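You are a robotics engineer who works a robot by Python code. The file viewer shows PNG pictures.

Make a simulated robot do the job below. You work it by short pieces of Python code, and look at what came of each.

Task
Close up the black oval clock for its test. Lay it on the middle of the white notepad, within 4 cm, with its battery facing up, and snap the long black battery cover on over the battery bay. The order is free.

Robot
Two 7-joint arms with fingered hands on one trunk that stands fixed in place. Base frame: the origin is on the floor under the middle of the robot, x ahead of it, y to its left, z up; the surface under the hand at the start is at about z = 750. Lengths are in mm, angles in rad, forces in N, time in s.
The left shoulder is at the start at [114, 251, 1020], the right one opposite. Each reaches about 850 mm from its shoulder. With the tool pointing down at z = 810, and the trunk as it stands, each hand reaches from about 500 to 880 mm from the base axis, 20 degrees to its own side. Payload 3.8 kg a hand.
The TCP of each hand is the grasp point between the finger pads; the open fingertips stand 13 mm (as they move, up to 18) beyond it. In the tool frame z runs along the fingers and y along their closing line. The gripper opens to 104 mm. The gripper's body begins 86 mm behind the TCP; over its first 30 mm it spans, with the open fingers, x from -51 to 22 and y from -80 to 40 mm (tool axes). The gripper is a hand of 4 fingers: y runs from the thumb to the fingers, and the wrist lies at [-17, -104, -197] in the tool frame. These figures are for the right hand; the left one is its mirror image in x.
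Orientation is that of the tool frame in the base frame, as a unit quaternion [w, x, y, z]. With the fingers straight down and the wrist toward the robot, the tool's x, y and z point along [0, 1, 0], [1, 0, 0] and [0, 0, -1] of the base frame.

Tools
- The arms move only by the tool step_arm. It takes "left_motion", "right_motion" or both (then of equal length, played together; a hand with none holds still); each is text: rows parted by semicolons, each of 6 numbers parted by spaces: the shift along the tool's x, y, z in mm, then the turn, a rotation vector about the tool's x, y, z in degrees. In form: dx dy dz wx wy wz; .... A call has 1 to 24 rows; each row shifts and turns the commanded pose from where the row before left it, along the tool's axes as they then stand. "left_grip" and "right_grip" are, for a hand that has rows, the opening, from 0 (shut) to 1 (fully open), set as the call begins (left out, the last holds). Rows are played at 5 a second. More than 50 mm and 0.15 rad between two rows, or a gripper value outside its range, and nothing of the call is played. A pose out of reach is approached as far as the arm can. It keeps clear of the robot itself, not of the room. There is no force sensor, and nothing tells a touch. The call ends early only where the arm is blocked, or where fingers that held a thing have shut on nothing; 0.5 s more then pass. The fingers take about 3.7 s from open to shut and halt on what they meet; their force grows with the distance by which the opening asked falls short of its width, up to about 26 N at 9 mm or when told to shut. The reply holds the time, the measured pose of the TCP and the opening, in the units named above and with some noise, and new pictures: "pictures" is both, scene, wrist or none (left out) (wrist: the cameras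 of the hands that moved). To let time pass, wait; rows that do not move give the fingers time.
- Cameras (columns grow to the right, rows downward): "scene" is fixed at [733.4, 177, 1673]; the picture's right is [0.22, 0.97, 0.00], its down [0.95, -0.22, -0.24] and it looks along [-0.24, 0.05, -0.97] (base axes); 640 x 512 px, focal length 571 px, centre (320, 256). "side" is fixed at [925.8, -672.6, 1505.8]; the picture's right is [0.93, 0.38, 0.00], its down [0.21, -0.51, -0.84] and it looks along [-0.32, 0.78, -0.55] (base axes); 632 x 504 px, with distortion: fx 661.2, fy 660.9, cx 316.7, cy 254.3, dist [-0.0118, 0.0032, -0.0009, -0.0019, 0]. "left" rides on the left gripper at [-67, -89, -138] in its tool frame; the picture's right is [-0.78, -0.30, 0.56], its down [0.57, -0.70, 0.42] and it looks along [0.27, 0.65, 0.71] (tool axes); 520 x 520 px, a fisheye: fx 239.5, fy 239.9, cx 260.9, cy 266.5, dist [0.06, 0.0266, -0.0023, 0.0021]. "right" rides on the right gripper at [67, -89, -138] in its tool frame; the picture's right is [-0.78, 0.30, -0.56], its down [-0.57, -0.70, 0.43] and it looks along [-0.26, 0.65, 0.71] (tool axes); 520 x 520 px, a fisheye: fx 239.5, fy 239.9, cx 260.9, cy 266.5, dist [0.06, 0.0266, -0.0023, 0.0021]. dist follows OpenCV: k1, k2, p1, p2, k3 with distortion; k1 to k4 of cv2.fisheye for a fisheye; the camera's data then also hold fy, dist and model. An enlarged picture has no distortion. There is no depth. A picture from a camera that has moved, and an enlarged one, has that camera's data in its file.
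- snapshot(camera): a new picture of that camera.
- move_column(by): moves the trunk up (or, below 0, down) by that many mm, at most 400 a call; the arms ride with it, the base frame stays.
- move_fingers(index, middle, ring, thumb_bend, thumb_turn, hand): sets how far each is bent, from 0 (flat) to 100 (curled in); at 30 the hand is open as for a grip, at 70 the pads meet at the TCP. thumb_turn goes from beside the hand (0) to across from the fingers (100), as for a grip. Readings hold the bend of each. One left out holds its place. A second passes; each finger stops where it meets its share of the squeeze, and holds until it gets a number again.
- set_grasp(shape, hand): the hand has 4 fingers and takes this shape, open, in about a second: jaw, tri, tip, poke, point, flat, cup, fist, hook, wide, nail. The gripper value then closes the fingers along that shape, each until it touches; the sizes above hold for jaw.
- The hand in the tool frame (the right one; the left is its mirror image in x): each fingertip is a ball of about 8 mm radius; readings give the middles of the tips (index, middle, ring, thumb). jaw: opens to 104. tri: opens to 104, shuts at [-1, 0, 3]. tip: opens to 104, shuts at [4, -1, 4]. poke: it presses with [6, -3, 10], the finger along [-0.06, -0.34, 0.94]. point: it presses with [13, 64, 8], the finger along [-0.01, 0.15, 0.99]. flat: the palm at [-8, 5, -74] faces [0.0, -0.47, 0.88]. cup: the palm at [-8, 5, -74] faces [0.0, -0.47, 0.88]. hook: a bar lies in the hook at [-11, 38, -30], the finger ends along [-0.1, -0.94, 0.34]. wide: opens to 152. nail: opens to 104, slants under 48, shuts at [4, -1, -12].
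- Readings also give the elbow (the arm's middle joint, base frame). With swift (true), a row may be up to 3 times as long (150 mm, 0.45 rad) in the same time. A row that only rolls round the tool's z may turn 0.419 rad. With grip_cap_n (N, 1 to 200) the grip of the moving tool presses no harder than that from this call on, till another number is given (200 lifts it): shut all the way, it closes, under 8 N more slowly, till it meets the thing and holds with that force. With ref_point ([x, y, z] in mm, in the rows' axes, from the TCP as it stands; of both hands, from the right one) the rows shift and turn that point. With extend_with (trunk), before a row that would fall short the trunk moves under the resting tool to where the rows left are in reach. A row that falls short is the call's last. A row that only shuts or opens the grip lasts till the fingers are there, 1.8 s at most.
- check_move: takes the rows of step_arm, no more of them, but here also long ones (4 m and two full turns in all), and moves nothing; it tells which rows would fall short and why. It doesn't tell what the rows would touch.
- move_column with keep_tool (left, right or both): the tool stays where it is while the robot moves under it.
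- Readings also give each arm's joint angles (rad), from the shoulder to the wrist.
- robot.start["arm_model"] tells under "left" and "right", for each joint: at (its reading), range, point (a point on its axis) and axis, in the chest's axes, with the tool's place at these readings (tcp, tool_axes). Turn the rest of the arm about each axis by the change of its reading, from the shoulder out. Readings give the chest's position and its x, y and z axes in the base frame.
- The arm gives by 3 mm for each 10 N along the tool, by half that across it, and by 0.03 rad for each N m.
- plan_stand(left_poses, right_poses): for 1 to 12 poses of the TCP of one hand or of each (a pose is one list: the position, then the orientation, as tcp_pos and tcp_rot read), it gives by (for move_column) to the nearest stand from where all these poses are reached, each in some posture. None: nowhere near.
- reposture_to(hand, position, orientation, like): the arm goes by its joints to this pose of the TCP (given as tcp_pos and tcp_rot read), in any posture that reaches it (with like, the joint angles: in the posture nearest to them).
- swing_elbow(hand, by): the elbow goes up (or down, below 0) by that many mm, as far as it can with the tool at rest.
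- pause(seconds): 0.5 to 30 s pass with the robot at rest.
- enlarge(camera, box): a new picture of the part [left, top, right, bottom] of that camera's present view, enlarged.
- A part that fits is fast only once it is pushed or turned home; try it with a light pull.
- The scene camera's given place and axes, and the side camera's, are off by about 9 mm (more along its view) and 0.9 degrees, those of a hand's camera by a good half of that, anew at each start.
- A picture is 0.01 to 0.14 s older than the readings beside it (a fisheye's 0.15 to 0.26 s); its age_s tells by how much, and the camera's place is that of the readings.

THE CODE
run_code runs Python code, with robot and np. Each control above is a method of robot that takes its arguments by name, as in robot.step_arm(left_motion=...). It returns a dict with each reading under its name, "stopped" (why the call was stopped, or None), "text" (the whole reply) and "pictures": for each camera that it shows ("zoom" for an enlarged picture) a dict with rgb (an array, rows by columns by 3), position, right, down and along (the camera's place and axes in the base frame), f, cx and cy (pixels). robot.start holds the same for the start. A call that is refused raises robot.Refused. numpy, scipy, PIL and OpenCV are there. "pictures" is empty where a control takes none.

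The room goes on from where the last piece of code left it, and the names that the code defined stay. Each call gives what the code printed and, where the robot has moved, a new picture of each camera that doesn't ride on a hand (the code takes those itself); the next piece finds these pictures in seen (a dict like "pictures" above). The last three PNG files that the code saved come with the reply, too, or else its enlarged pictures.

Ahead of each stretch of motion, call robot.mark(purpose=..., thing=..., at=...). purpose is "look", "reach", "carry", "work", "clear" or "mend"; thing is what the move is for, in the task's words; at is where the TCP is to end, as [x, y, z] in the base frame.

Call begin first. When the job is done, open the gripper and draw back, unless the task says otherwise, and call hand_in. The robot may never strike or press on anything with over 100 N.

Request:
begin()

```text
The code runs in /workdir/runs/start0.
time_s: 0.0
left_tcp_pos: [392.9, 472.6, 1034.8]
left_tcp_rot: [0.0, 0.707, 0.707, -0.002]
left_finger_gap: 103.8
left_shape: jaw
left_bend: [30.0, 30.0, 30.0, 30.0, 98.0]
left_fingertips: [[-11.9, 58.6, 3.0], [11.0, 59.7, 3.5], [34.9, 60.3, -0.2], [0.4, -59.6, 0.9]]
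left_joint angles: [0.45, 1.377, 0.81, 2.096, 1.593, -1.962, 0.414]
left_elbow: [141.0, 568.8, 983.8]
right_tcp_pos: [589.4, -40.0, 1017.0]
right_tcp_rot: [0.0, 0.707, 0.707, 0.0]
right_finger_gap: 103.9
right_shape: jaw
right_bend: [30.0, 30.0, 30.0, 30.0, 98.0]
right_fingertips: [[11.4, 59.1, 3.0], [-11.6, 59.7, 4.4], [-35.0, 59.0, -0.4], [-0.1, -60.3, 1.1]]
right_joint angles: [2.03, 0.314, -1.206, 1.676, -1.979, 1.813, -1.909]
right_elbow: [420.8, -324.8, 1096.9]
trunk travel left (down, up): [-175.0, 581.0]
chest position: [98.2, 1.7, 1024.3]
chest axes: [[0.967, -0.0005, -0.2549], [0.0002, 1.0, -0.0013], [0.2549, 0.0012, 0.967]]
at 0 s; pictures: scene, side
```

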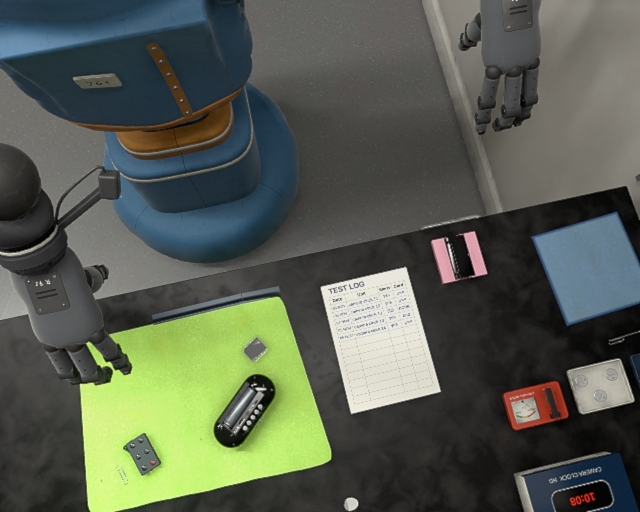

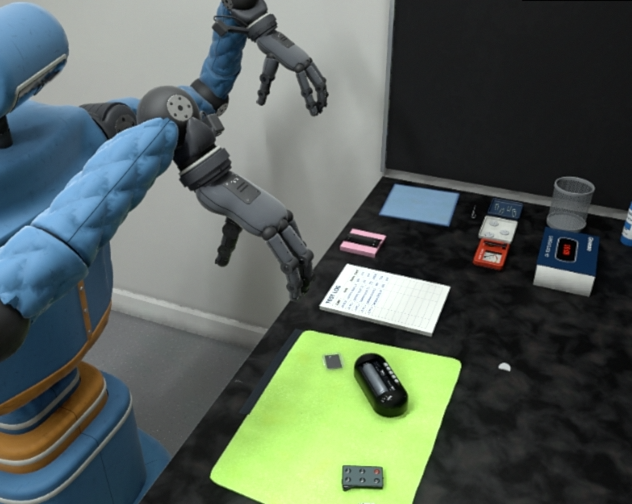

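```python
from PIL import Image
import json
print(robot.start.keys())
print(robot.start['arm_model'])
def save(p,name):
    Image.fromarray(p['rgb']).save(name)
Z={}
r=robot.enlarge(camera='scene',box=[195,360,295,460]); Z['sc_clock']=r['pictures']['zoom']; save(Z['sc_clock'],'a.png')
print({k:v for k,v in Z['sc_clock'].items() if k!='rgb'}, Z['sc_clock']['rgb'].shape)
r=robot.enlarge(camera='scene',box=[415,215,505,305]); Z['sc_cover']=r['pictures']['zoom']; save(Z['sc_cover'],'b.png')
r=robot.enlarge(camera='side',box=[335,340,425,430]); Z['sd_clock']=r['pictures']['zoom']; save(Z['sd_clock'],'c.png')
print(r['text'])
```

```text
dict_keys(['stopped', 'text', 'time_s', 'left_tcp_pos', 'left_tcp_rot', 'left_finger_gap', 'left_shape', 'left_bend', 'left_fingertips', 'left_joint angles', 'left_elbow', 'right_tcp_pos', 'right_tcp_rot', 'right_finger_gap', 'right_shape', 'right_bend', 'right_fingertips', 'right_joint angles', 'right_elbow', 'trunk travel left (down, up)', 'chest position', 'chest axes', 'pictures', 'arm_model'])
{'left': {'at': [0.45099, 1.37741, 0.81053, 2.09666, 1.59296, -1.96088, 0.41382], 'range': [[-1.15192, 2.96706], [-0.40143, 2.56563], [-2.56563, 2.56563], [0.03491, 2.51327], [-2.86234, 2.86234], [-2.00713, 2.00713], [-3.00197, 3.00197]], 'point': [[15.6, 180.3, 0.4], [15.5, 249.3, 0.5], [23.7, 344.2, -16.1], [51.7, 569.8, -26.9], [79.6, 561.5, 68.5], [124.7, 485.9, 250.7], [168.0, 486.0, 216.8]], 'axis': [[0.0003, -1.0, -0.0013], [0.8982, -0.0003, 0.4396], [-0.0842, -0.9816, 0.1714], [0.9482, -0.1317, -0.289], [-0.2226, 0.3733, -0.9006], [-0.2475, -0.9152, -0.3182], [-0.7875, -0.0013, 0.6163]], 'slides': [False, False, False, False, False, False, False], 'tcp': [276.3, 469.4, 87.7], 'tool_axes': [[-0.0003, 1.0, 0.0017], [0.9661, -0.0001, 0.258], [0.258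, 0.0017, -0.9661]]}, 'right': {'at': [2.02999, 0.31451, -1.2055, 1.67569, -1.97868, 1.8134, -1.90869], 'range': [[-1.15192, 2.96706], [-0.40143, 2.56563], [-2.56563, 2.56563], [0.03491, 2.51327], [-2.86234, 2.86234], [-2.00713, 2.00713], [-3.00197, 3.00197]], 'point': [[15.7, -183.0, -0.1], [15.7, -252.0, -0.2], [98.0, -282.0, 40.9], [292.9, -325.6, 150.0], [319.1, -244.8, 202.3], [320.9, -59.6, 283.8], [364.2, -59.5, 250.0]], 'axis': [[0.0003, -1.0, -0.0013], [0.4469, 0.0013, -0.8946], [0.8508, -0.3097, 0.4246], [-0.5162, -0.3409, 0.7857], [0.009, 0.9152, 0.403], [-0.5815, 0.3327, -0.7424], [0.7875, 0.0011, -0.6163]], 'slides': [False, False, False, False, False, False, False], 'tcp': [472.5, -42.5, 120.9], 'tool_axes': [[-0.0001, 1.0, 0.0017], [0.9661, -0.0003, 0.2581], [0.2581, 0.0017, -0.9661]]}}
{'position': array([ 733.4,  177. , 1673. ]), 'right': array([0.2246, 0.9745, 0.    ]), 'down': array([ 0.9455, -0.2179, -0.2421]), 'along': array([-0.2359,  0.0544, -0.9702]), 'f': 2922.0, 'cx': 704.0, 'cy': -532.5, 'age_s': 0.112} (512, 640, 3)
5.58 times; it has an f, cx and cy of its own
at 0 s; pictures: a.png, b.png, c.png
```

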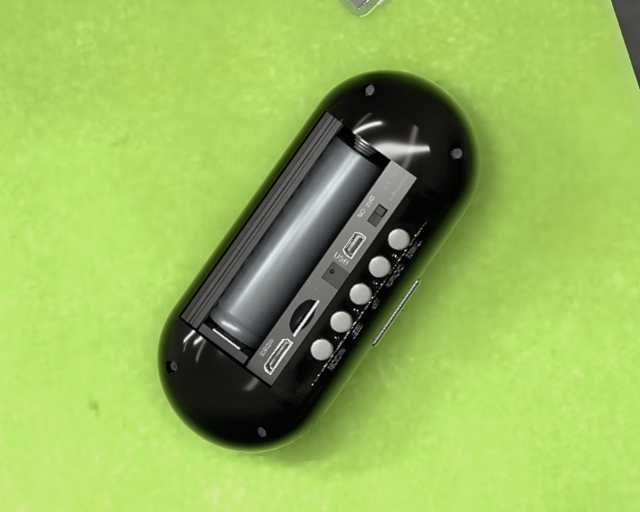

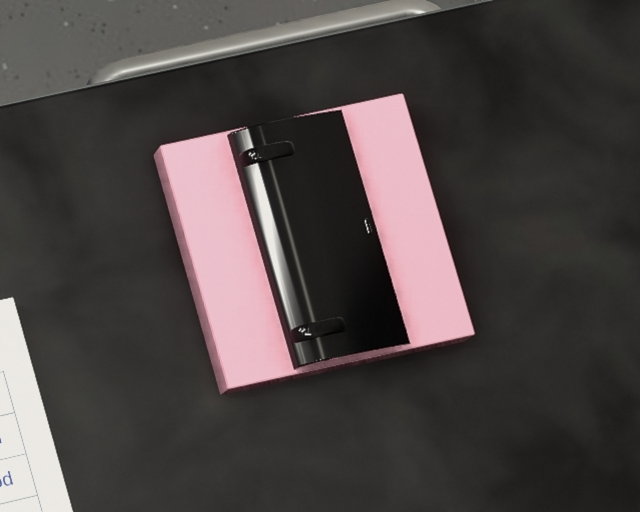

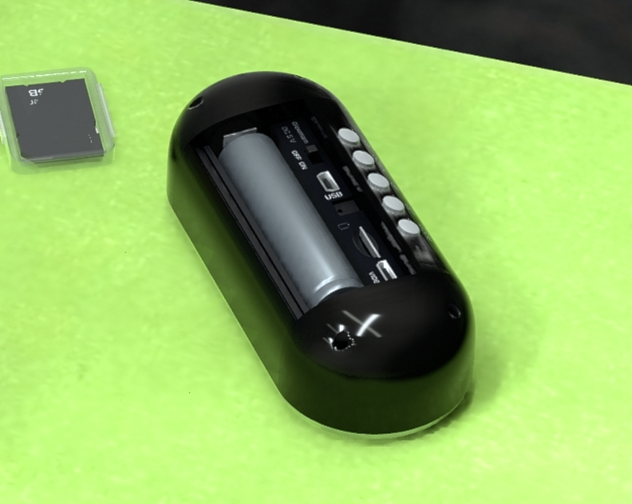

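```python
r=robot.enlarge(camera='side',box=[330,215,395,267]); Z['sd_cover']=r['pictures']['zoom']; save(Z['sd_cover'],'a.png'); print(r['text'])
r=robot.enlarge(camera='scene',box=[300,255,460,425]); Z['sc_pad']=r['pictures']['zoom']; save(Z['sc_pad'],'b.png')
r=robot.enlarge(camera='side',box=[305,240,465,360]); Z['sd_pad']=r['pictures']['zoom']; save(Z['sd_pad'],'c.png')
for k in Z: print(k,{kk:v for kk,v in Z[k].items() if kk!='rgb'})
```

```text
9.69 times; it has an f, cx and cy of its own
sc_clock {'position': array([ 733.4,  177. , 1673. ]), 'right': array([0.2246, 0.9745, 0.    ]), 'down': array([ 0.9455, -0.2179, -0.2421]), 'along': array([-0.2359,  0.0544, -0.9702]), 'f': 2922.0, 'cx': 704.0, 'cy': -532.5, 'age_s': 0.112}
sc_cover {'position': array([ 733.4,  177. , 1673. ]), 'right': array([0.2246, 0.9745, 0.    ]), 'down': array([ 0.9455, -0.2179, -0.2421]), 'along': array([-0.2359,  0.0544, -0.9702]), 'f': 3246.7, 'cx': -476.4, 'cy': 233.2, 'age_s': 0.112}
sd_clock {'position': array([ 925.8, -672.6, 1505.8]), 'right': array([0.9263, 0.3767, 0.    ]), 'down': array([ 0.2061, -0.5069, -0.837 ]), 'along': array([-0.3153,  0.7753, -0.5472]), 'f': 3688.1, 'cx': -38.2, 'cy': -478.7, 'age_s': 0.074}
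sd_cover {'position': array([ 925.8, -672.6, 1505.8]), 'right': array([0.9263, 0.3767, 0.    ]), 'down': array([ 0.2061, -0.5069, -0.837 ]), 'along': array([-0.3153,  0.7753, -0.5472]), 'f': 6404.2, 'cx': -128.3, 'cy': 380.7, 'age_s': 0.074}
sc_pad {'position': array([ 733.4,  177. , 1673. ]), 'right': array([0.2246, 0.9745, 0.    ]), 'down': array([ 0.9455, -0.2179, -0.2421]), 'along': array([-0.2359,  0.0544, -0.9702]), 'f': 1718.8, 'cx': 139.3, 'cy': 3.0, 'age_s': 0.112}
sd_pad {'position': array([ 925.8, -672.6, 1505.8]), 'right': array([0.9263, 0.3767, 0.    ]), 'down': array([ 0.2061, -0.5069, -0.837 ]), 'along': array([-0.3153,  0.7753, -0.5472]), 'f': 2605.2, 'cx': 46.0, 'cy': 71.4, 'age_s': 0.074}
at 0 s; pictures: a.png, b.png, c.png
```

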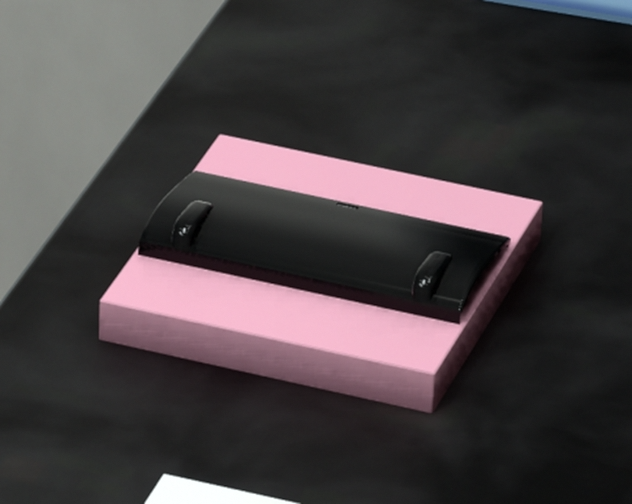

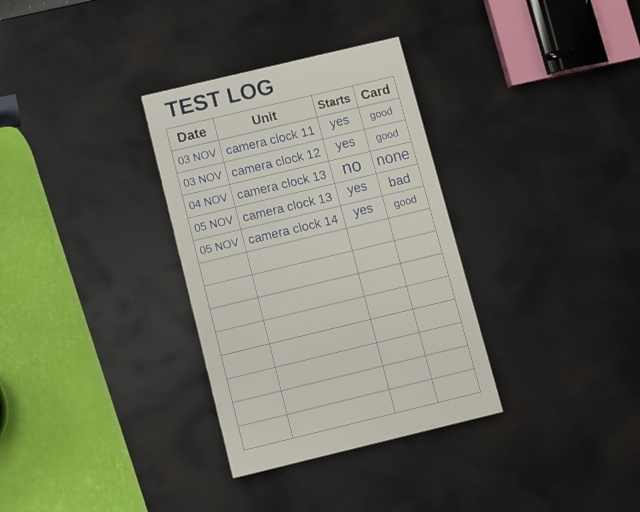

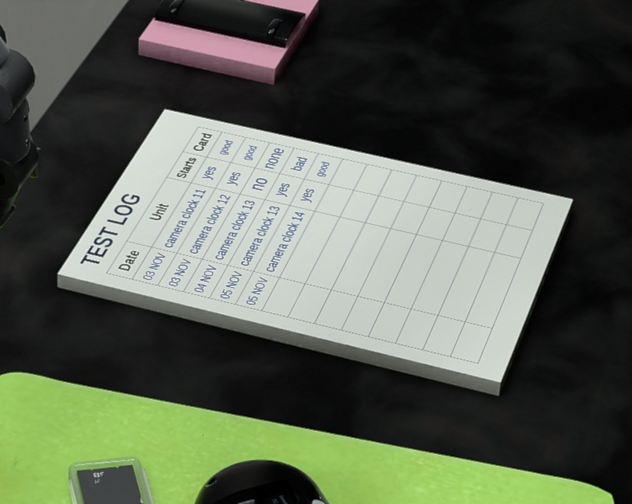

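```python
import cv2
from scipy.spatial.transform import Rotation as Rot
np.set_printoptions(precision=2,suppress=True,linewidth=160)
def ray(p,u,v):
    if p.get('model') and 'fish' in str(p.get('model')):
        K=np.array([[p['f'],0,p['cx']],[0,p['fy'],p['cy']],[0,0,1.]])
        x,y=cv2.fisheye.undistortPoints(np.array([[[u,v]]],float),K,np.array(p['dist'],float))[0,0]
    elif 'dist' in p:
        K=np.array([[p['f'],0,p['cx']],[0,p['fy'],p['cy']],[0,0,1.]])
        x,y=cv2.undistortPoints(np.array([[[u,v]]],float),K,np.array(p['dist'],float))[0,0]
    else:
        x=(u-p['cx'])/p['f']; y=(v-p['cy'])/p['f']
    d=x*np.array(p['right'])+y*np.array(p['down'])+np.array(p['along'])
    return np.array(p['position'],float), d/np.linalg.norm(d)
def onz(p,u,v,z):
    o,d=ray(p,u,v); return o+d*(z-o[2])/d[2]
def tri(*obs):
    A=np.zeros((3,3));b=np.zeros(3);rs=[]
    for p,u,v in obs:
        o,d=ray(p,u,v);M=np.eye(3)-np.outer(d,d);A+=M;b+=M@o;rs.append((o,M))
    X=np.linalg.solve(A,b)
    return X,[round(float(np.linalg.norm(M@(X-o))),2) for o,M in rs]
for a,b in [((141,96),(57,274)),((399,37),(165,109)),((503,411),(573,199)),((233,477),(500,382))]:
    print('pad',tri((Z['sc_pad'],*a),(Z['sd_pad'],*b)))
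for a,b in [((160,146),(100,302)),((403,94),(220,134)),((474,334),(542,202)),((226,389),(434,374))]:
    print('pink',tri((Z['sc_cover'],*a),(Z['sd_cover'],*b)))
for a,b in [((228,133),(139,250)),((341,110),(194,171)),((410,343),(510,238)),((295,368),(460,321))]:
    print('cover',tri((Z['sc_cover'],*a),(Z['sd_cover'],*b)))
for a,b in [((399,239),(349,135)),((321,349),(409,228)),((370,90),(196,102)),((172,367),(342,339)),((262,432),(455,313))]:
    print('clock',tri((Z['sc_clock'],*a),(Z['sd_clock'],*b)))
r=robot.snapshot(camera='right'); R0=r['pictures']['right']; save(R0,'a.png'); print({k:v for k,v in R0.items() if k!='rgb'})
r=robot.snapshot(camera='left'); L0=r['pictures']['left']; save(L0,'b.png')
```

```text
pad (array([566.13, 217.86, 766.4 ]), [2.89, 2.89])
pad (array([566.99, 360.51, 769.81]), [3.4, 3.4])
pad (array([771.64, 362.3 , 768.06]), [6.61, 6.61])
pad (array([771.83, 219.76, 764.83]), [6.06, 6.06])
pink (array([533.72, 412.3 , 773.03]), [3.24, 3.24])
pink (array([535.1 , 484.2 , 775.11]), [3.41, 3.41])
pink (array([608.47, 483.79, 774.62]), [4.53, 4.53])
pink (array([607.56, 411.3 , 773.44]), [4.28, 4.28])
cover (array([535.09, 431.87, 775.14]), [3.49, 3.49])
cover (array([535.93, 464.97, 776.53]), [3.33, 3.33])
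cover (array([607.05, 464.97, 775.91]), [4.48, 4.48])
cover (array([606.45, 431.79, 774.23]), [4.5, 4.5])
clock (array([729.61,  88.46, 789.81]), [4.61, 4.61])
clock (array([755.16,  60.16, 788.52]), [5.01, 5.01])
clock (array([684.94,  88.24, 787.21]), [3.77, 3.77])
clock (array([750.05,  16.49, 785.32]), [4.64, 4.64])
clock (array([774.37,  38.42, 783.69]), [5.33, 5.33])
{'position': array([ 502.3,   26.7, 1155.6]), 'right': array([ 0.3 , -0.78,  0.56]), 'down': array([-0.7 , -0.57, -0.42]), 'along': array([ 0.65, -0.27, -0.71]), 'f': 239.5, 'cx': 260.9, 'cy': 266.5, 'fy': 239.9, 'dist': array([ 0.06,  0.03, -0.  ,  0.  ]), 'model': 'fisheye', 'age_s': 0.234}
at 0 s; pictures: a.png, b.png
```

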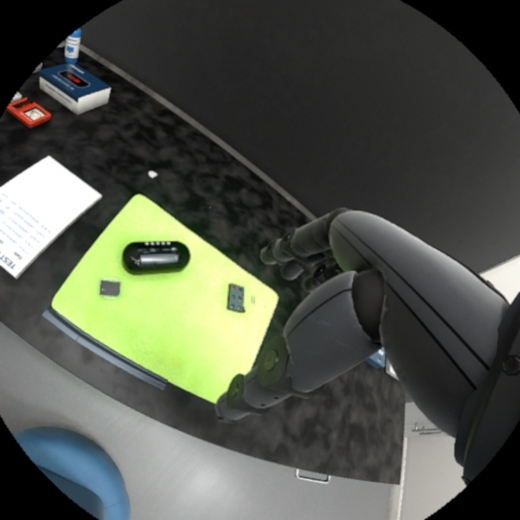

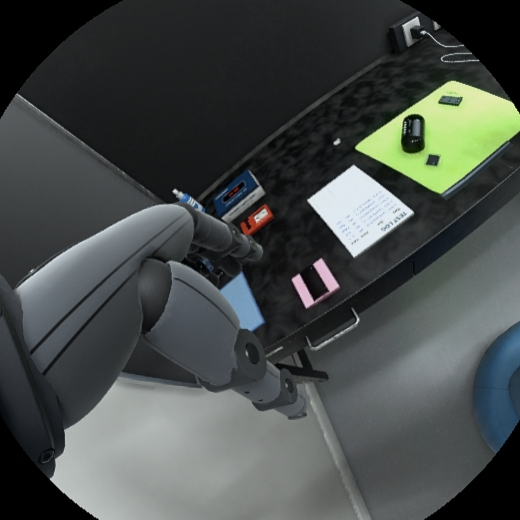

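```python
def zoom(cam,box,key,fn=None):
    r=robot.enlarge(camera=cam,box=[int(b) for b in box]); p=r['pictures']['zoom']; p['cam']=cam; Z[key]=p
    if fn: save(p,fn)
    return r
r=zoom('left',[275,245,355,325],'L0_cover','a.png'); print(r.keys()); print({k:v for k,v in Z['L0_cover'].items() if k!='rgb'})
zoom('left',[300,150,420,270],'L0_pad','b.png')
zoom('right',[112,215,202,305],'R0_clock','c.png')
for k in ['sc_clock','sc_cover','sc_pad']: Z[k]['cam']='scene'
for k in ['sd_clock','sd_cover','sd_pad']: Z[k]['cam']='side'
```

```text
dict_keys(['stopped', 'text', '6.07 times; it has an f, cx and cy of its own', 'pictures'])
{'position': array([ 304.1,  405.3, 1172.5]), 'right': array([-0.3 , -0.78, -0.56]), 'down': array([-0.7 ,  0.57, -0.42]), 'along': array([ 0.65,  0.26, -0.71]), 'f': 1453.5, 'cx': -86.2, 'cy': 139.6, 'age_s': 0.195, 'cam': 'left'}
at 0 s; pictures: a.png, b.png, c.png
```

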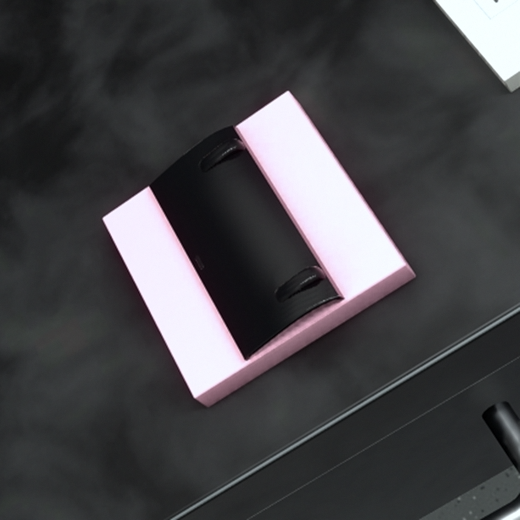

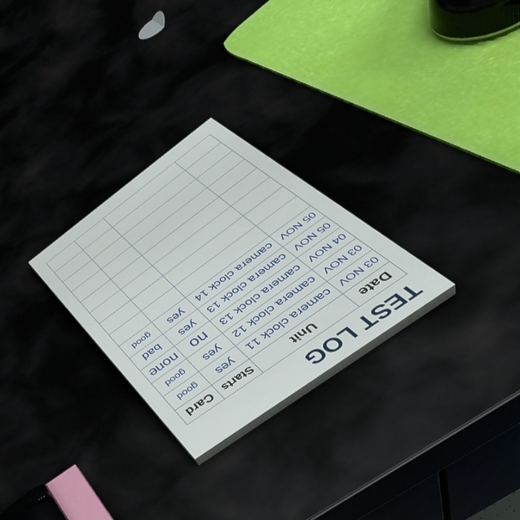

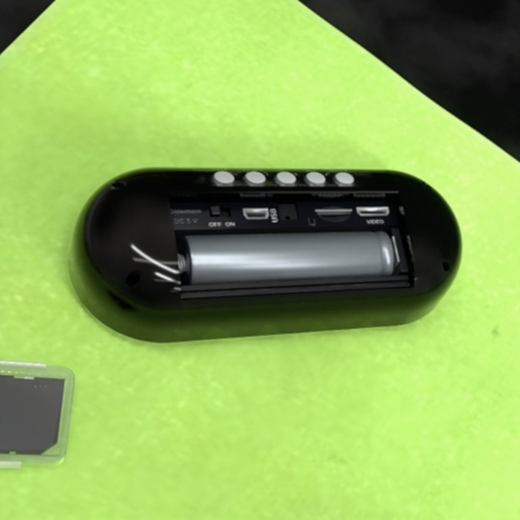

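```python
def zavg(cam,box,key,n=4):
    acc=None
    for i in range(n):
        zoom(cam,box,key); a=Z[key]['rgb'].astype(float); acc=a if acc is None else acc+a
    Z[key]['avg']=acc/n
    return Z[key]
def show(p,fn,g=0.5,crop=None,s=2,pts=None,lines=None):
    a=p['avg'] if 'avg' in p else p['rgb'].astype(float)
    a=(255*(a/255)**g).clip(0,255).astype(np.uint8)
    x0=y0=0
    if crop: x0,y0,x1,y1=crop; a=a[y0:y1,x0:x1]
    a=cv2.resize(a,None,fx=s,fy=s,interpolation=cv2.INTER_CUBIC)
    f=lambda u,v:(int(round(((u-x0+0.5)*s-0.5)*16)),int(round(((v-y0+0.5)*s-0.5)*16)))
    if pts is not None:
        for u,v in pts: cv2.circle(a,f(u,v),40,(255,0,0),1,cv2.LINE_AA,4)
    if lines is not None:
        cols=[(255,0,0),(0,255,255),(255,255,0),(0,255,0),(255,0,255)]
        for i,l in enumerate(lines):
            for A,B in zip(l[:-1],l[1:]): cv2.line(a,f(*A),f(*B),cols[i%5],1,cv2.LINE_AA,4)
    Image.fromarray(a).save(fn)
zavg('left',[275,245,355,325],'L0_cover'); show(Z['L0_cover'],'a.png',0.45,(120,90,380,380),3)
zavg('side',[330,215,395,267],'sd_cover'); show(Z['sd_cover'],'b.png',0.5,(120,140,540,350),3)
zavg('scene',[415,215,505,305],'sc_cover'); show(Z['sc_cover'],'c.png',0.5,(200,90,440,390),3)
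```

```text
at 0 s; pictures: a.png, b.png, c.png
```

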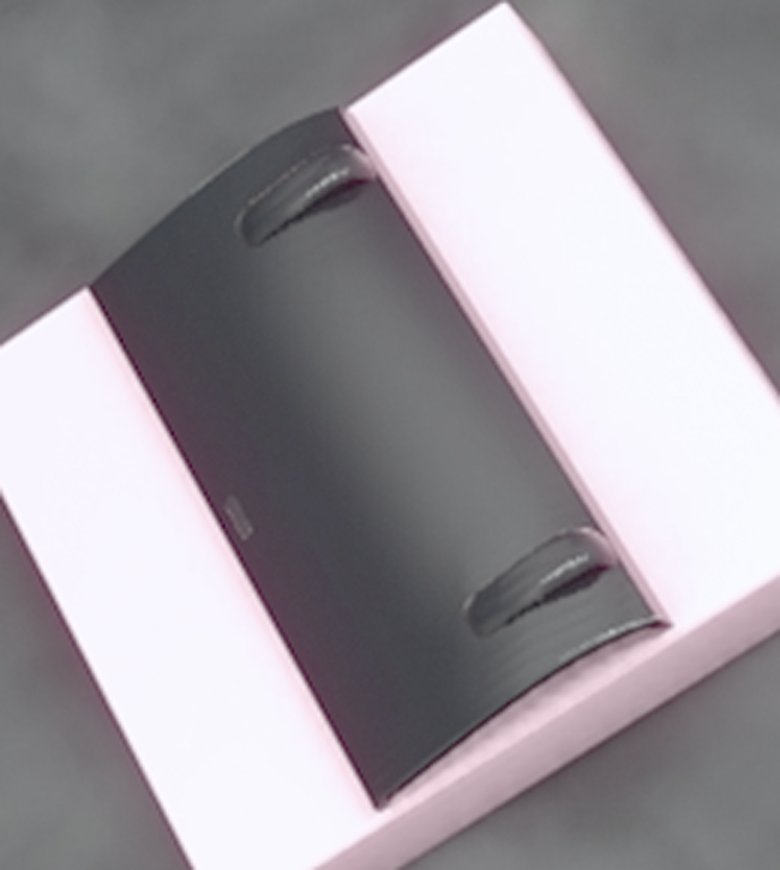

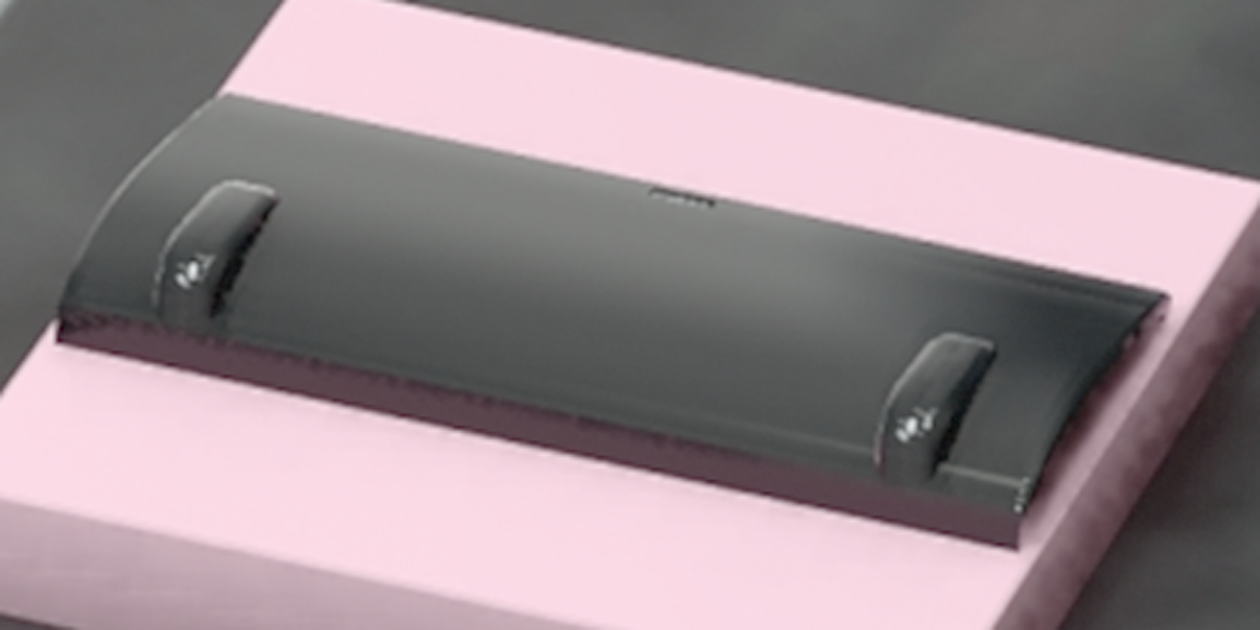

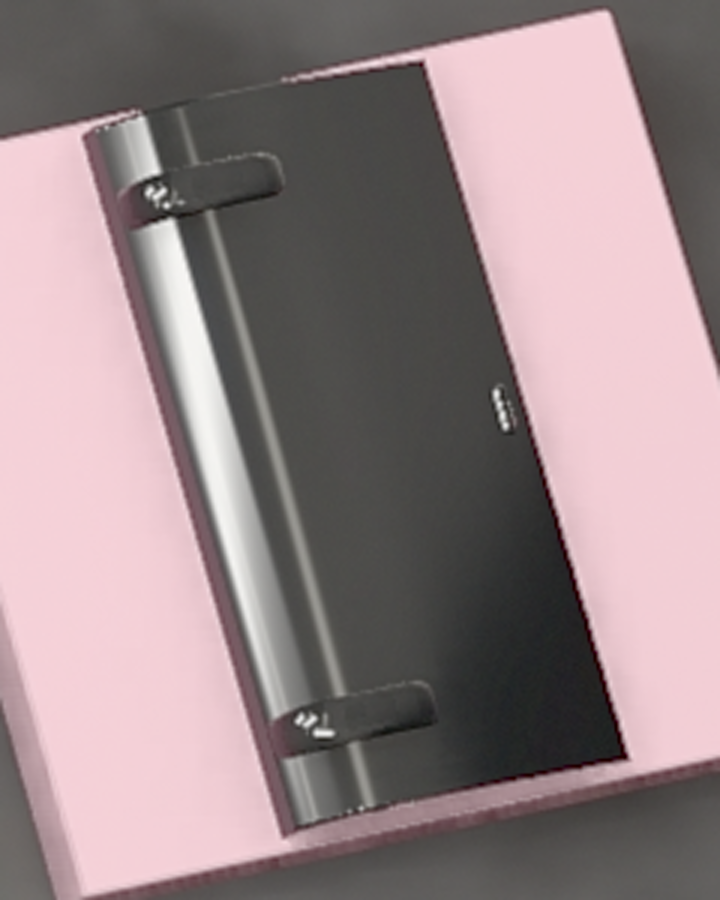

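```python
zavg('right',[112,215,202,305],'R0_clock'); show(Z['R0_clock'],'a.png',0.5,(60,150,480,360),3)
zavg('side',[335,340,425,430],'sd_clock'); show(Z['sd_clock'],'b.png',0.5,(150,60,490,450),3)
zavg('scene',[195,360,295,460],'sc_clock'); show(Z['sc_clock'],'c.png',0.5,(150,60,490,460),3)
```

```text
at 0 s; pictures: a.png, b.png, c.png
```

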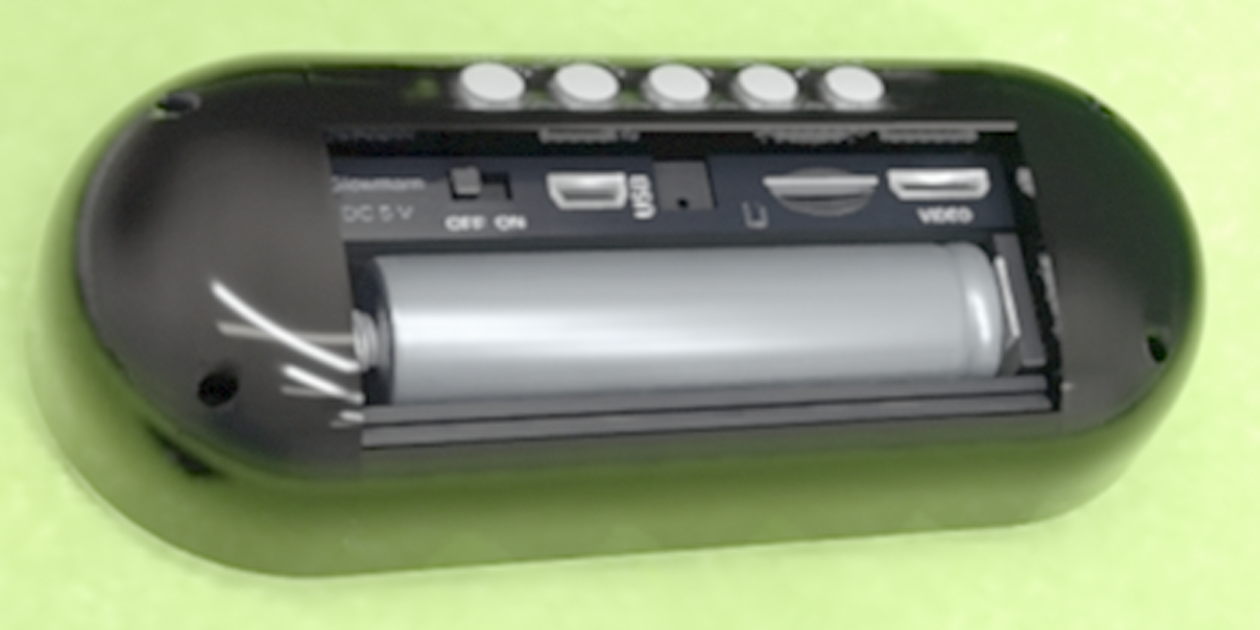

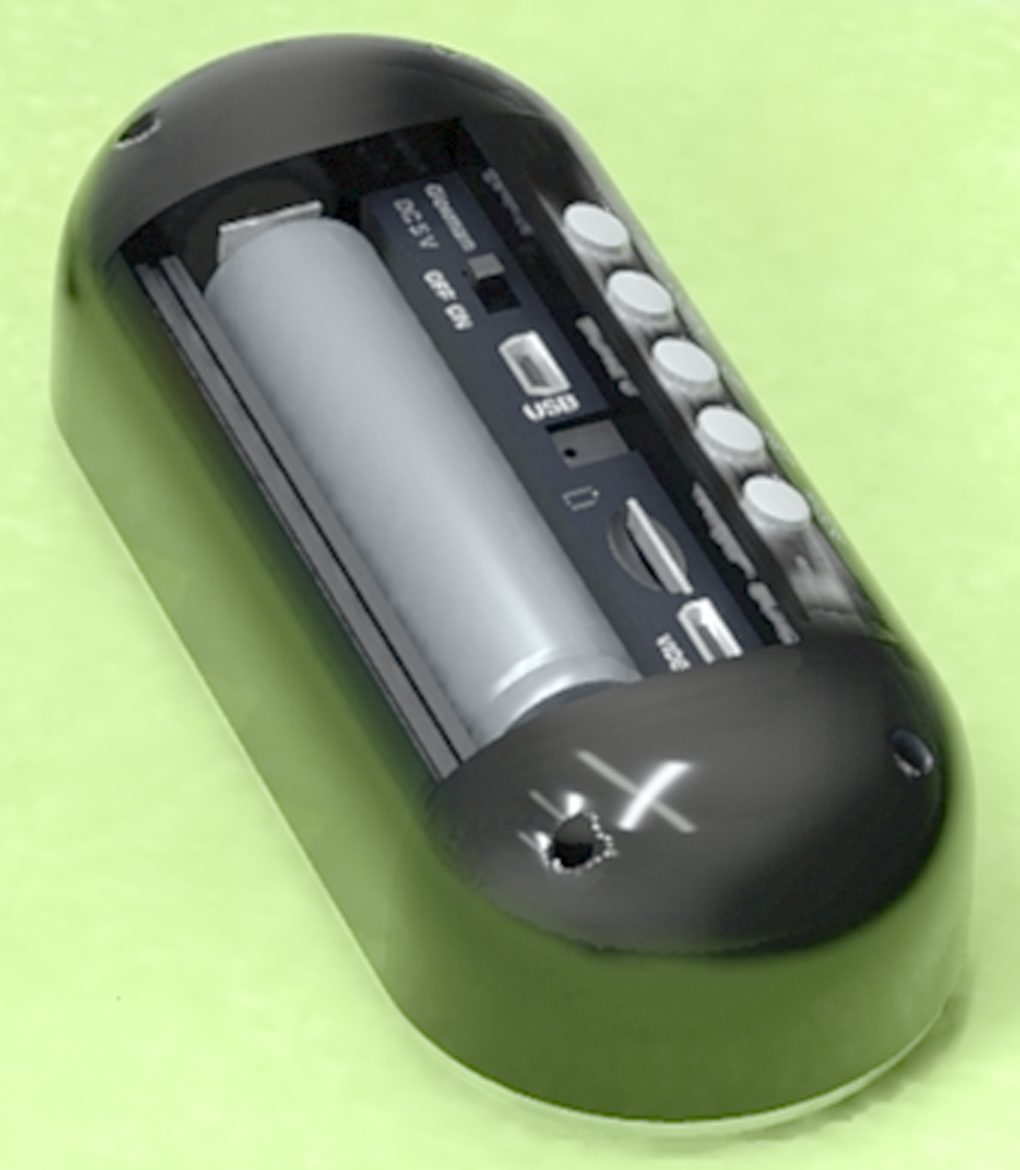

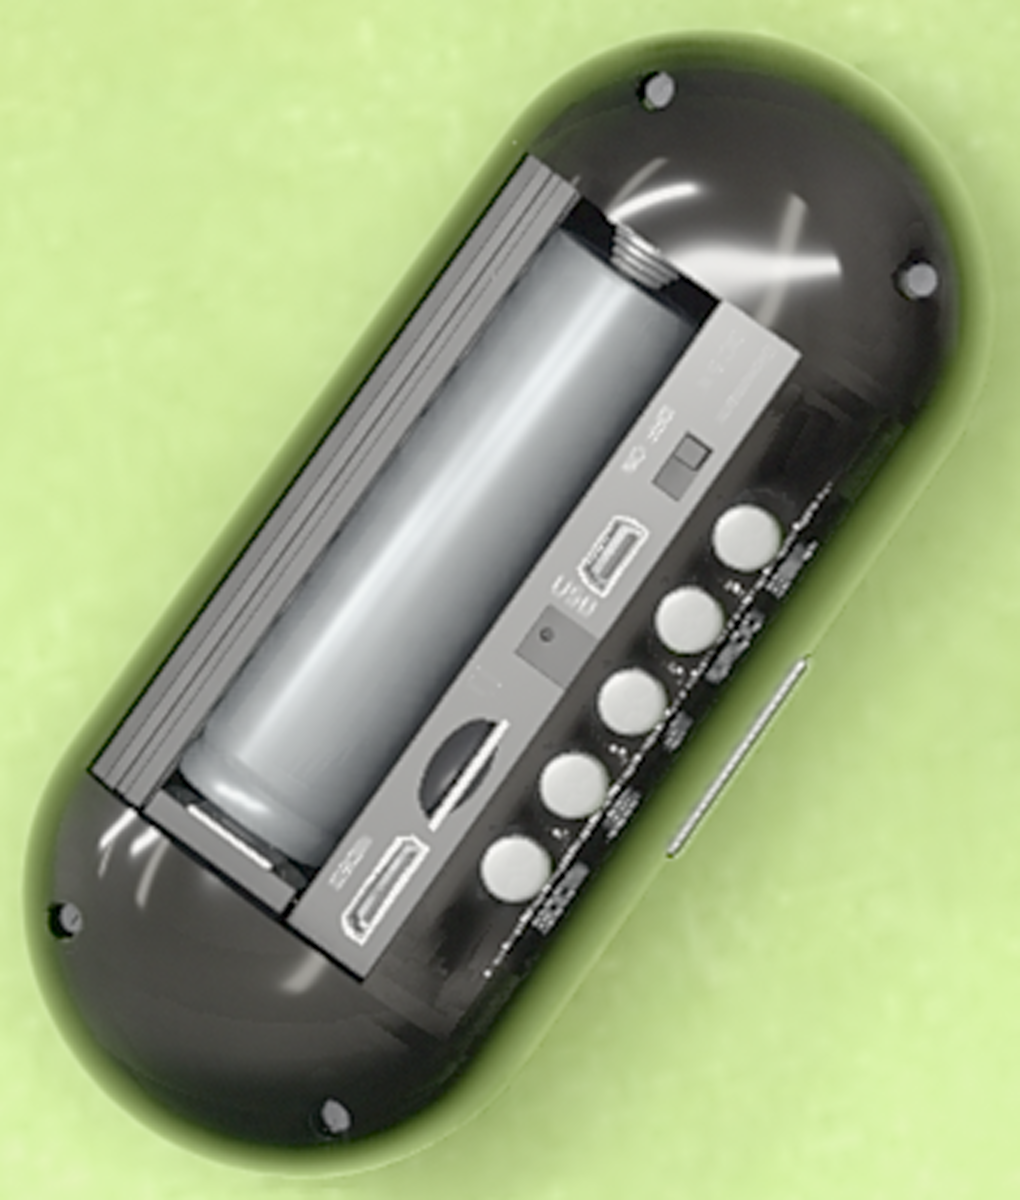

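```python
zavg('left',[385,105,445,165],'L0_clock'); show(Z['L0_clock'],'a.png',0.6,None,2)
zavg('right',[0,150,120,280],'R0_pad'); show(Z['R0_pad'],'b.png',0.8,None,2)
zavg('left',[300,150,420,270],'L0_pad'); show(Z['L0_pad'],'c.png',0.8,None,2)
for k in ['L0_clock','R0_pad']: print({kk:v for kk,v in Z[k].items() if kk not in('rgb','avg')})
```

```text
{'position': array([ 304.1,  405.3, 1172.5]), 'right': array([-0.3 , -0.78, -0.56]), 'down': array([-0.7 ,  0.57, -0.42]), 'along': array([ 0.65,  0.26, -0.71]), 'f': 1120.7, 'cx': -659.5, 'cy': 1045.4, 'age_s': 0.195, 'cam': 'left'}
{'position': array([ 502.3,   26.7, 1155.6]), 'right': array([ 0.3 , -0.78,  0.56]), 'down': array([-0.7 , -0.57, -0.42]), 'along': array([ 0.65, -0.27, -0.71]), 'f': 493.5, 'cx': 840.0, 'cy': 427.1, 'age_s': 0.234, 'cam': 'right'}
at 0 s; pictures: a.png, b.png, c.png
```

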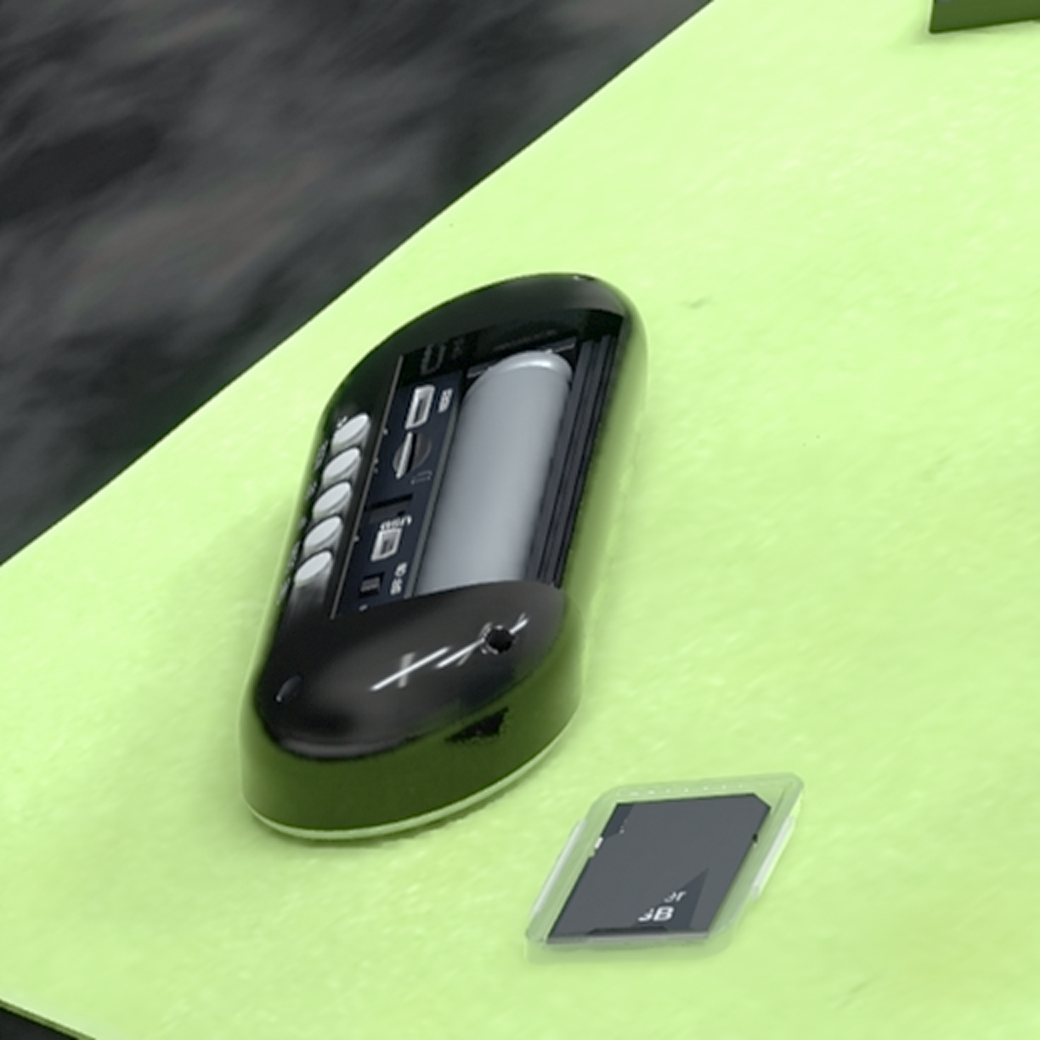

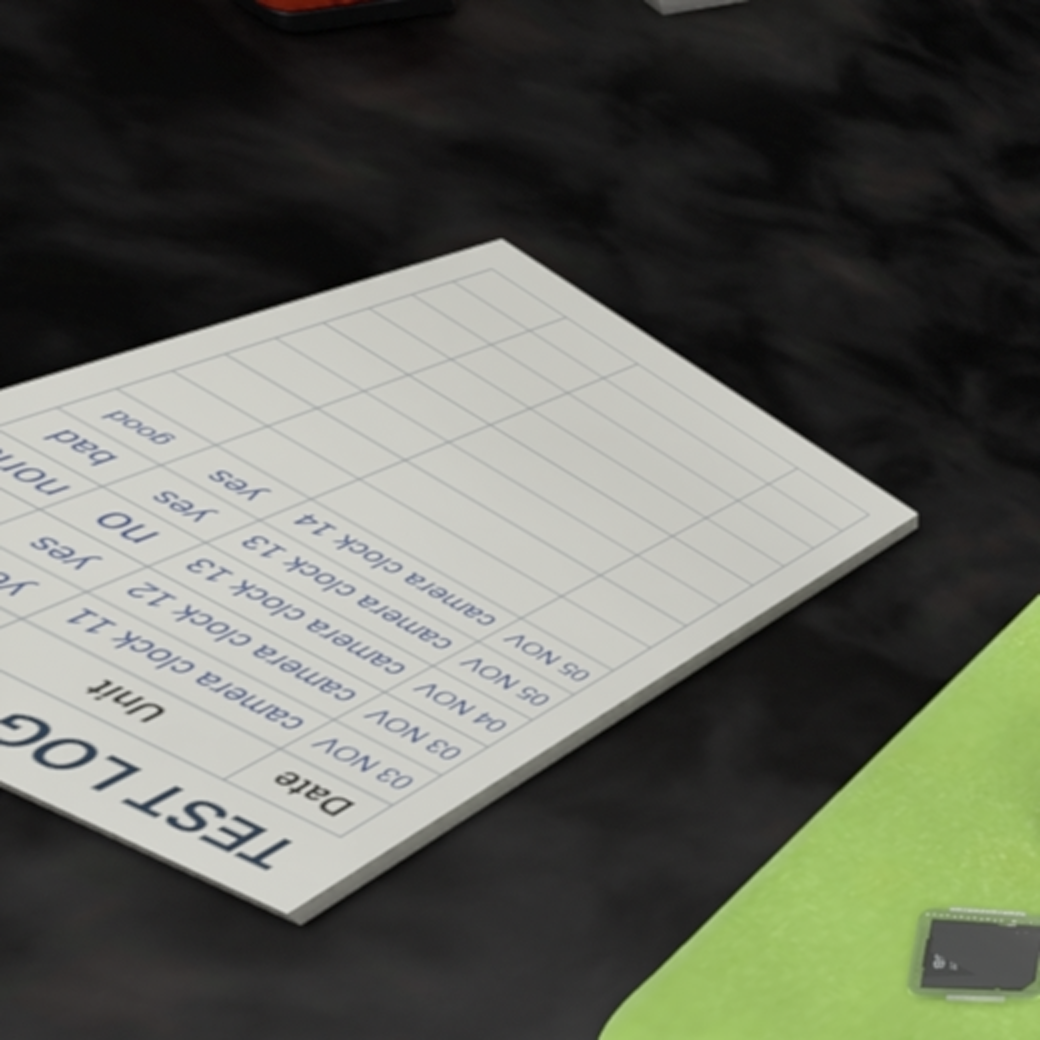

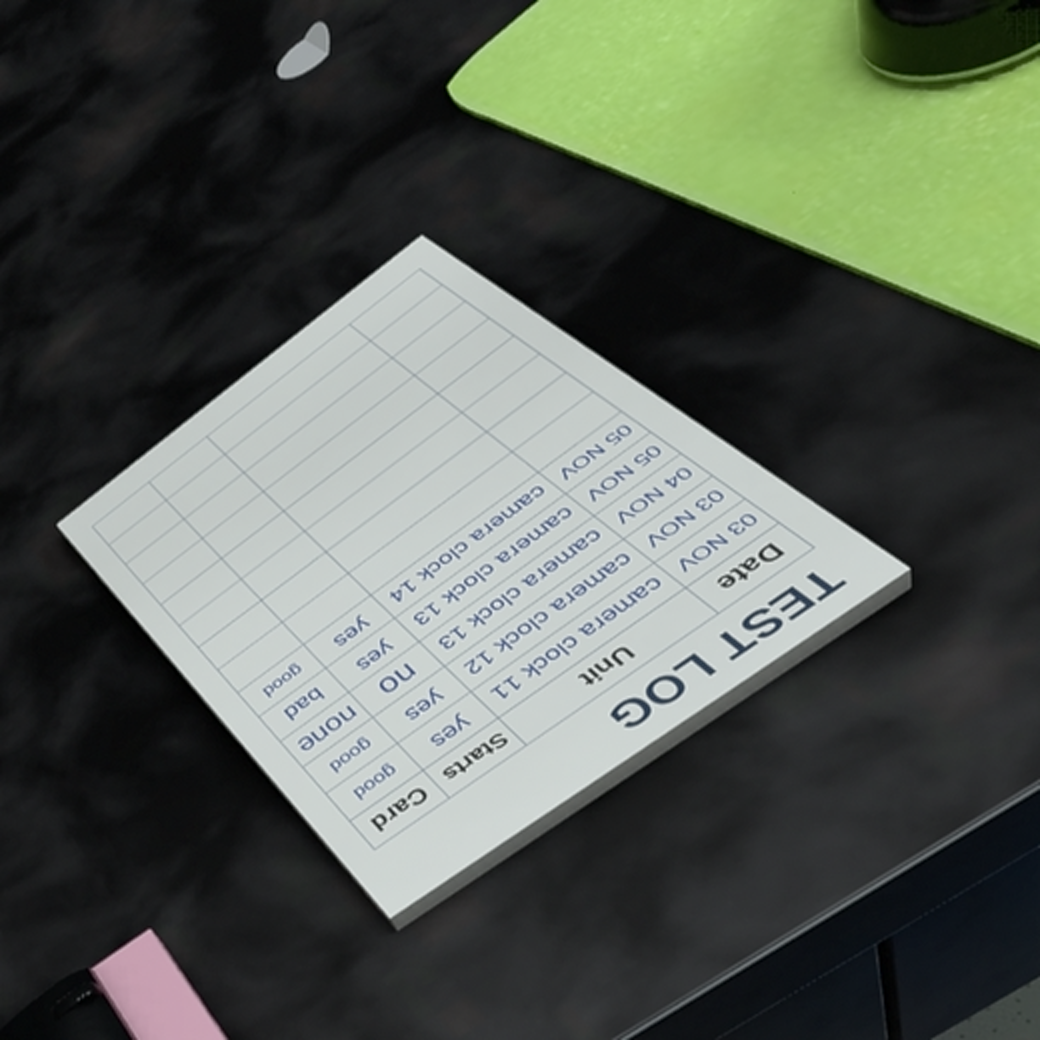

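```python
from scipy.optimize import least_squares
OBS=[]  # (key,name,u,v)
def ob(key,name,u,v,crop=(0,0),s=1): OBS.append((key,name,crop[0]+(u+0.5)/s-0.5,crop[1]+(v+0.5)/s-0.5))
for n,a,b in zip(['pA','pB','pC','pD'],[(141,96),(399,37),(503,411),(233,477)],[(57,274),(165,109),(573,199),(500,382)]):
    ob('sc_pad',n,*a); ob('sd_pad',n,*b)
for n,a in zip(['pA','pB','pC','pD'],[(909,569),(391,917),(57,525),(422,235)]): ob('L0_pad',n,*a,s=2)
for n,a in zip(['pA','pC','pD'],[(285,912),(501,238),(918,514)]): ob('R0_pad',n,*a,s=2)
for n,a,b,c in zip(['kA','kB','kC','kD'],[(160,146),(403,94),(474,334),(226,389)],[(100,302),(220,134),(542,202),(434,374)],[(407,263),(195,397),(103,219),(288,91)]):
    ob('sc_cover',n,*a); ob('sd_cover',n,*b); ob('L0_cover',n,*c)
for n,a,b,c,d in zip(['b1','b3','b5'],[(747,538),(631,701),(515,868)],[(596,225),(686,360),(777,498)],[(492,82),(677,84),(853,85)],[(314,568),(332,498),(351,430)]):
    ob('sc_clock',n,*a,(150,60),3); ob('sd_clock',n,*b,(150,60),3); ob('R0_clock',n,*c,(60,150),3); ob('L0_clock',n,*d,s=2)
ob('sc_clock','rst',546,634,(150,60),3); ob('sd_clock','rst',570,453,(150,60),3); ob('R0_clock','rst',683,203,(60,150),3)
CAMS=['scene','side','left','right']
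CAL={c:np.zeros(6) for c in CAMS}
def campose(p,cal=None):
    e=(cal or CAL)[p['cam']]
    R=np.array([p['right'],p['down'],p['along']],float).T
    U,_,Vt=np.linalg.svd(R); R=U@Vt
    return np.array(p['position'],float)+R@e[:3], R@Rot.from_rotvec(e[3:]).as_matrix()
def proj(p,X,cal=None):
    o,R=campose(p,cal); q=(np.asarray(X,float)-o)@R
    return np.stack([p['cx']+p['f']*q[...,0]/q[...,2],p['cy']+p['f']*q[...,1]/q[...,2]],-1)
def ray(p,u,v):
    o,R=campose(p); d=R@np.array([(u-p['cx'])/p['f'],(v-p['cy'])/p['f'],1]); return o,d/np.linalg.norm(d)
def BA(extra=None,verbose=True):
    global CAL,PT
    names=sorted(set(o[1] for o in OBS))
    X0=[tri(*[(Z[k],u,v) for k,n,u,v in OBS if n==nm])[0] for nm in names]
    x0=np.concatenate([np.concatenate([CAL[c] for c in CAMS]),np.ravel(X0)])
    def un(x): return {c:x[6*i:6*i+6] for i,c in enumerate(CAMS)},{n:x[24+3*i:27+3*i] for i,n in enumerate(names)}
    def f(x):
        cal,P=un(x); r=[]
        for k,n,u,v in OBS:
            p=Z[k]; dist=np.linalg.norm(P[n]-p['position'])
            sg=np.hypot(0.7,(0.35 if p['cam'] in('left','right') else 0.1)*p['f']/dist)
            r+=list((proj(p,P[n],cal)-[u,v])/sg)
        for c in CAMS:
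            s=1 if c in('scene','side') else 0.55
            r+=list(cal[c][:3]/(np.array([4.5,4.5,7])*s)); r+=list(cal[c][3:]/(np.radians(0.52)*s))
        for g in (['pA','pB','pC','pD'],['kA','kB','kC','kD'],['b1','b3','b5']):
            z=np.array([P[n][2] for n in g]); r+=list((z-z.mean())/0.1)
        if extra: r+=list(extra(cal,P))
        return np.array(r)
    s=least_squares(f,x0,x_scale='jac'); CAL,PT=un(s.x)
    cov=np.linalg.inv(s.jac.T@s.jac); sd=np.sqrt(np.diag(cov))
    if verbose:
        print('cost',s.cost,len(s.fun),'max',np.abs(s.fun).max())
        for i,c in enumerate(CAMS): print(c,CAL[c][:3],np.degrees(CAL[c][3:]),'sd',sd[6*i:6*i+3],np.degrees(sd[6*i+3:6*i+6]))
        for i,n in enumerate(names): print(n,PT[n],sd[24+3*i:27+3*i])
    return s
s=BA()
for a,b in [('pA','pB'),('pB','pC'),('pC','pD'),('pD','pA'),('kA','kB'),('kB','kC'),('kC','kD'),('kD','kA'),('b1','b5')]: print(a,b,np.linalg.norm(PT[a]-PT[b]))
```

```text
cost 21.002658955415054 119 max 3.365926044221825
scene [ -1.06  -8.4  -23.56] [ 0.19  0.47 -0.46] sd [3.54 3.47 3.25] [0.22 0.22 0.16]
side [-1.92 -0.38 10.17] [ 0.14 -0.44 -0.15] sd [3.   2.97 5.21] [0.11 0.14 0.13]
left [ 0.26 -0.61  4.49] [-0.25 -0.09 -0.03] sd [2.03 2.17 2.45] [0.16 0.17 0.13]
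right [0.1  0.35 5.16] [-0.3   0.24  0.03] sd [1.94 1.84 2.5 ] [0.17 0.21 0.15]
b1 [721.58  93.68 788.59] [2.49 1.99 2.97]
b3 [734.66  79.41 788.59] [2.53 2.01 2.97]
b5 [747.76  65.1  788.6 ] [2.57 2.04 2.97]
kA [516.99 429.44 762.6 ] [2.35 2.34 3.19]
kB [516.96 505.49 762.61] [2.45 2.62 3.19]
kC [592.59 505.18 762.58] [2.54 2.63 3.19]
kD [592.69 429.22 762.63] [2.45 2.36 3.19]
pA [553.63 227.06 760.63] [2.21 1.92 3.11]
pB [552.07 375.13 760.65] [2.35 2.2  3.11]
pC [761.67 377.48 760.63] [2.81 2.34 3.11]
pD [763.29 229.43 760.64] [2.7  2.05 3.11]
rst [726.45  71.47 780.89] [2.51 2.03 3.01]
pA pB 148.08450413654788
pB pC 209.60672386929562
pC pD 148.06068921034836
pD pA 209.67473761946442
kA kB 76.04711850467075
kB kC 75.62985604007514
kC kD 75.96077565677277
kD kA 75.69267748521337
b1 b5 38.762796221471206
at 0 s; pictures: none, as the robot has not moved
```

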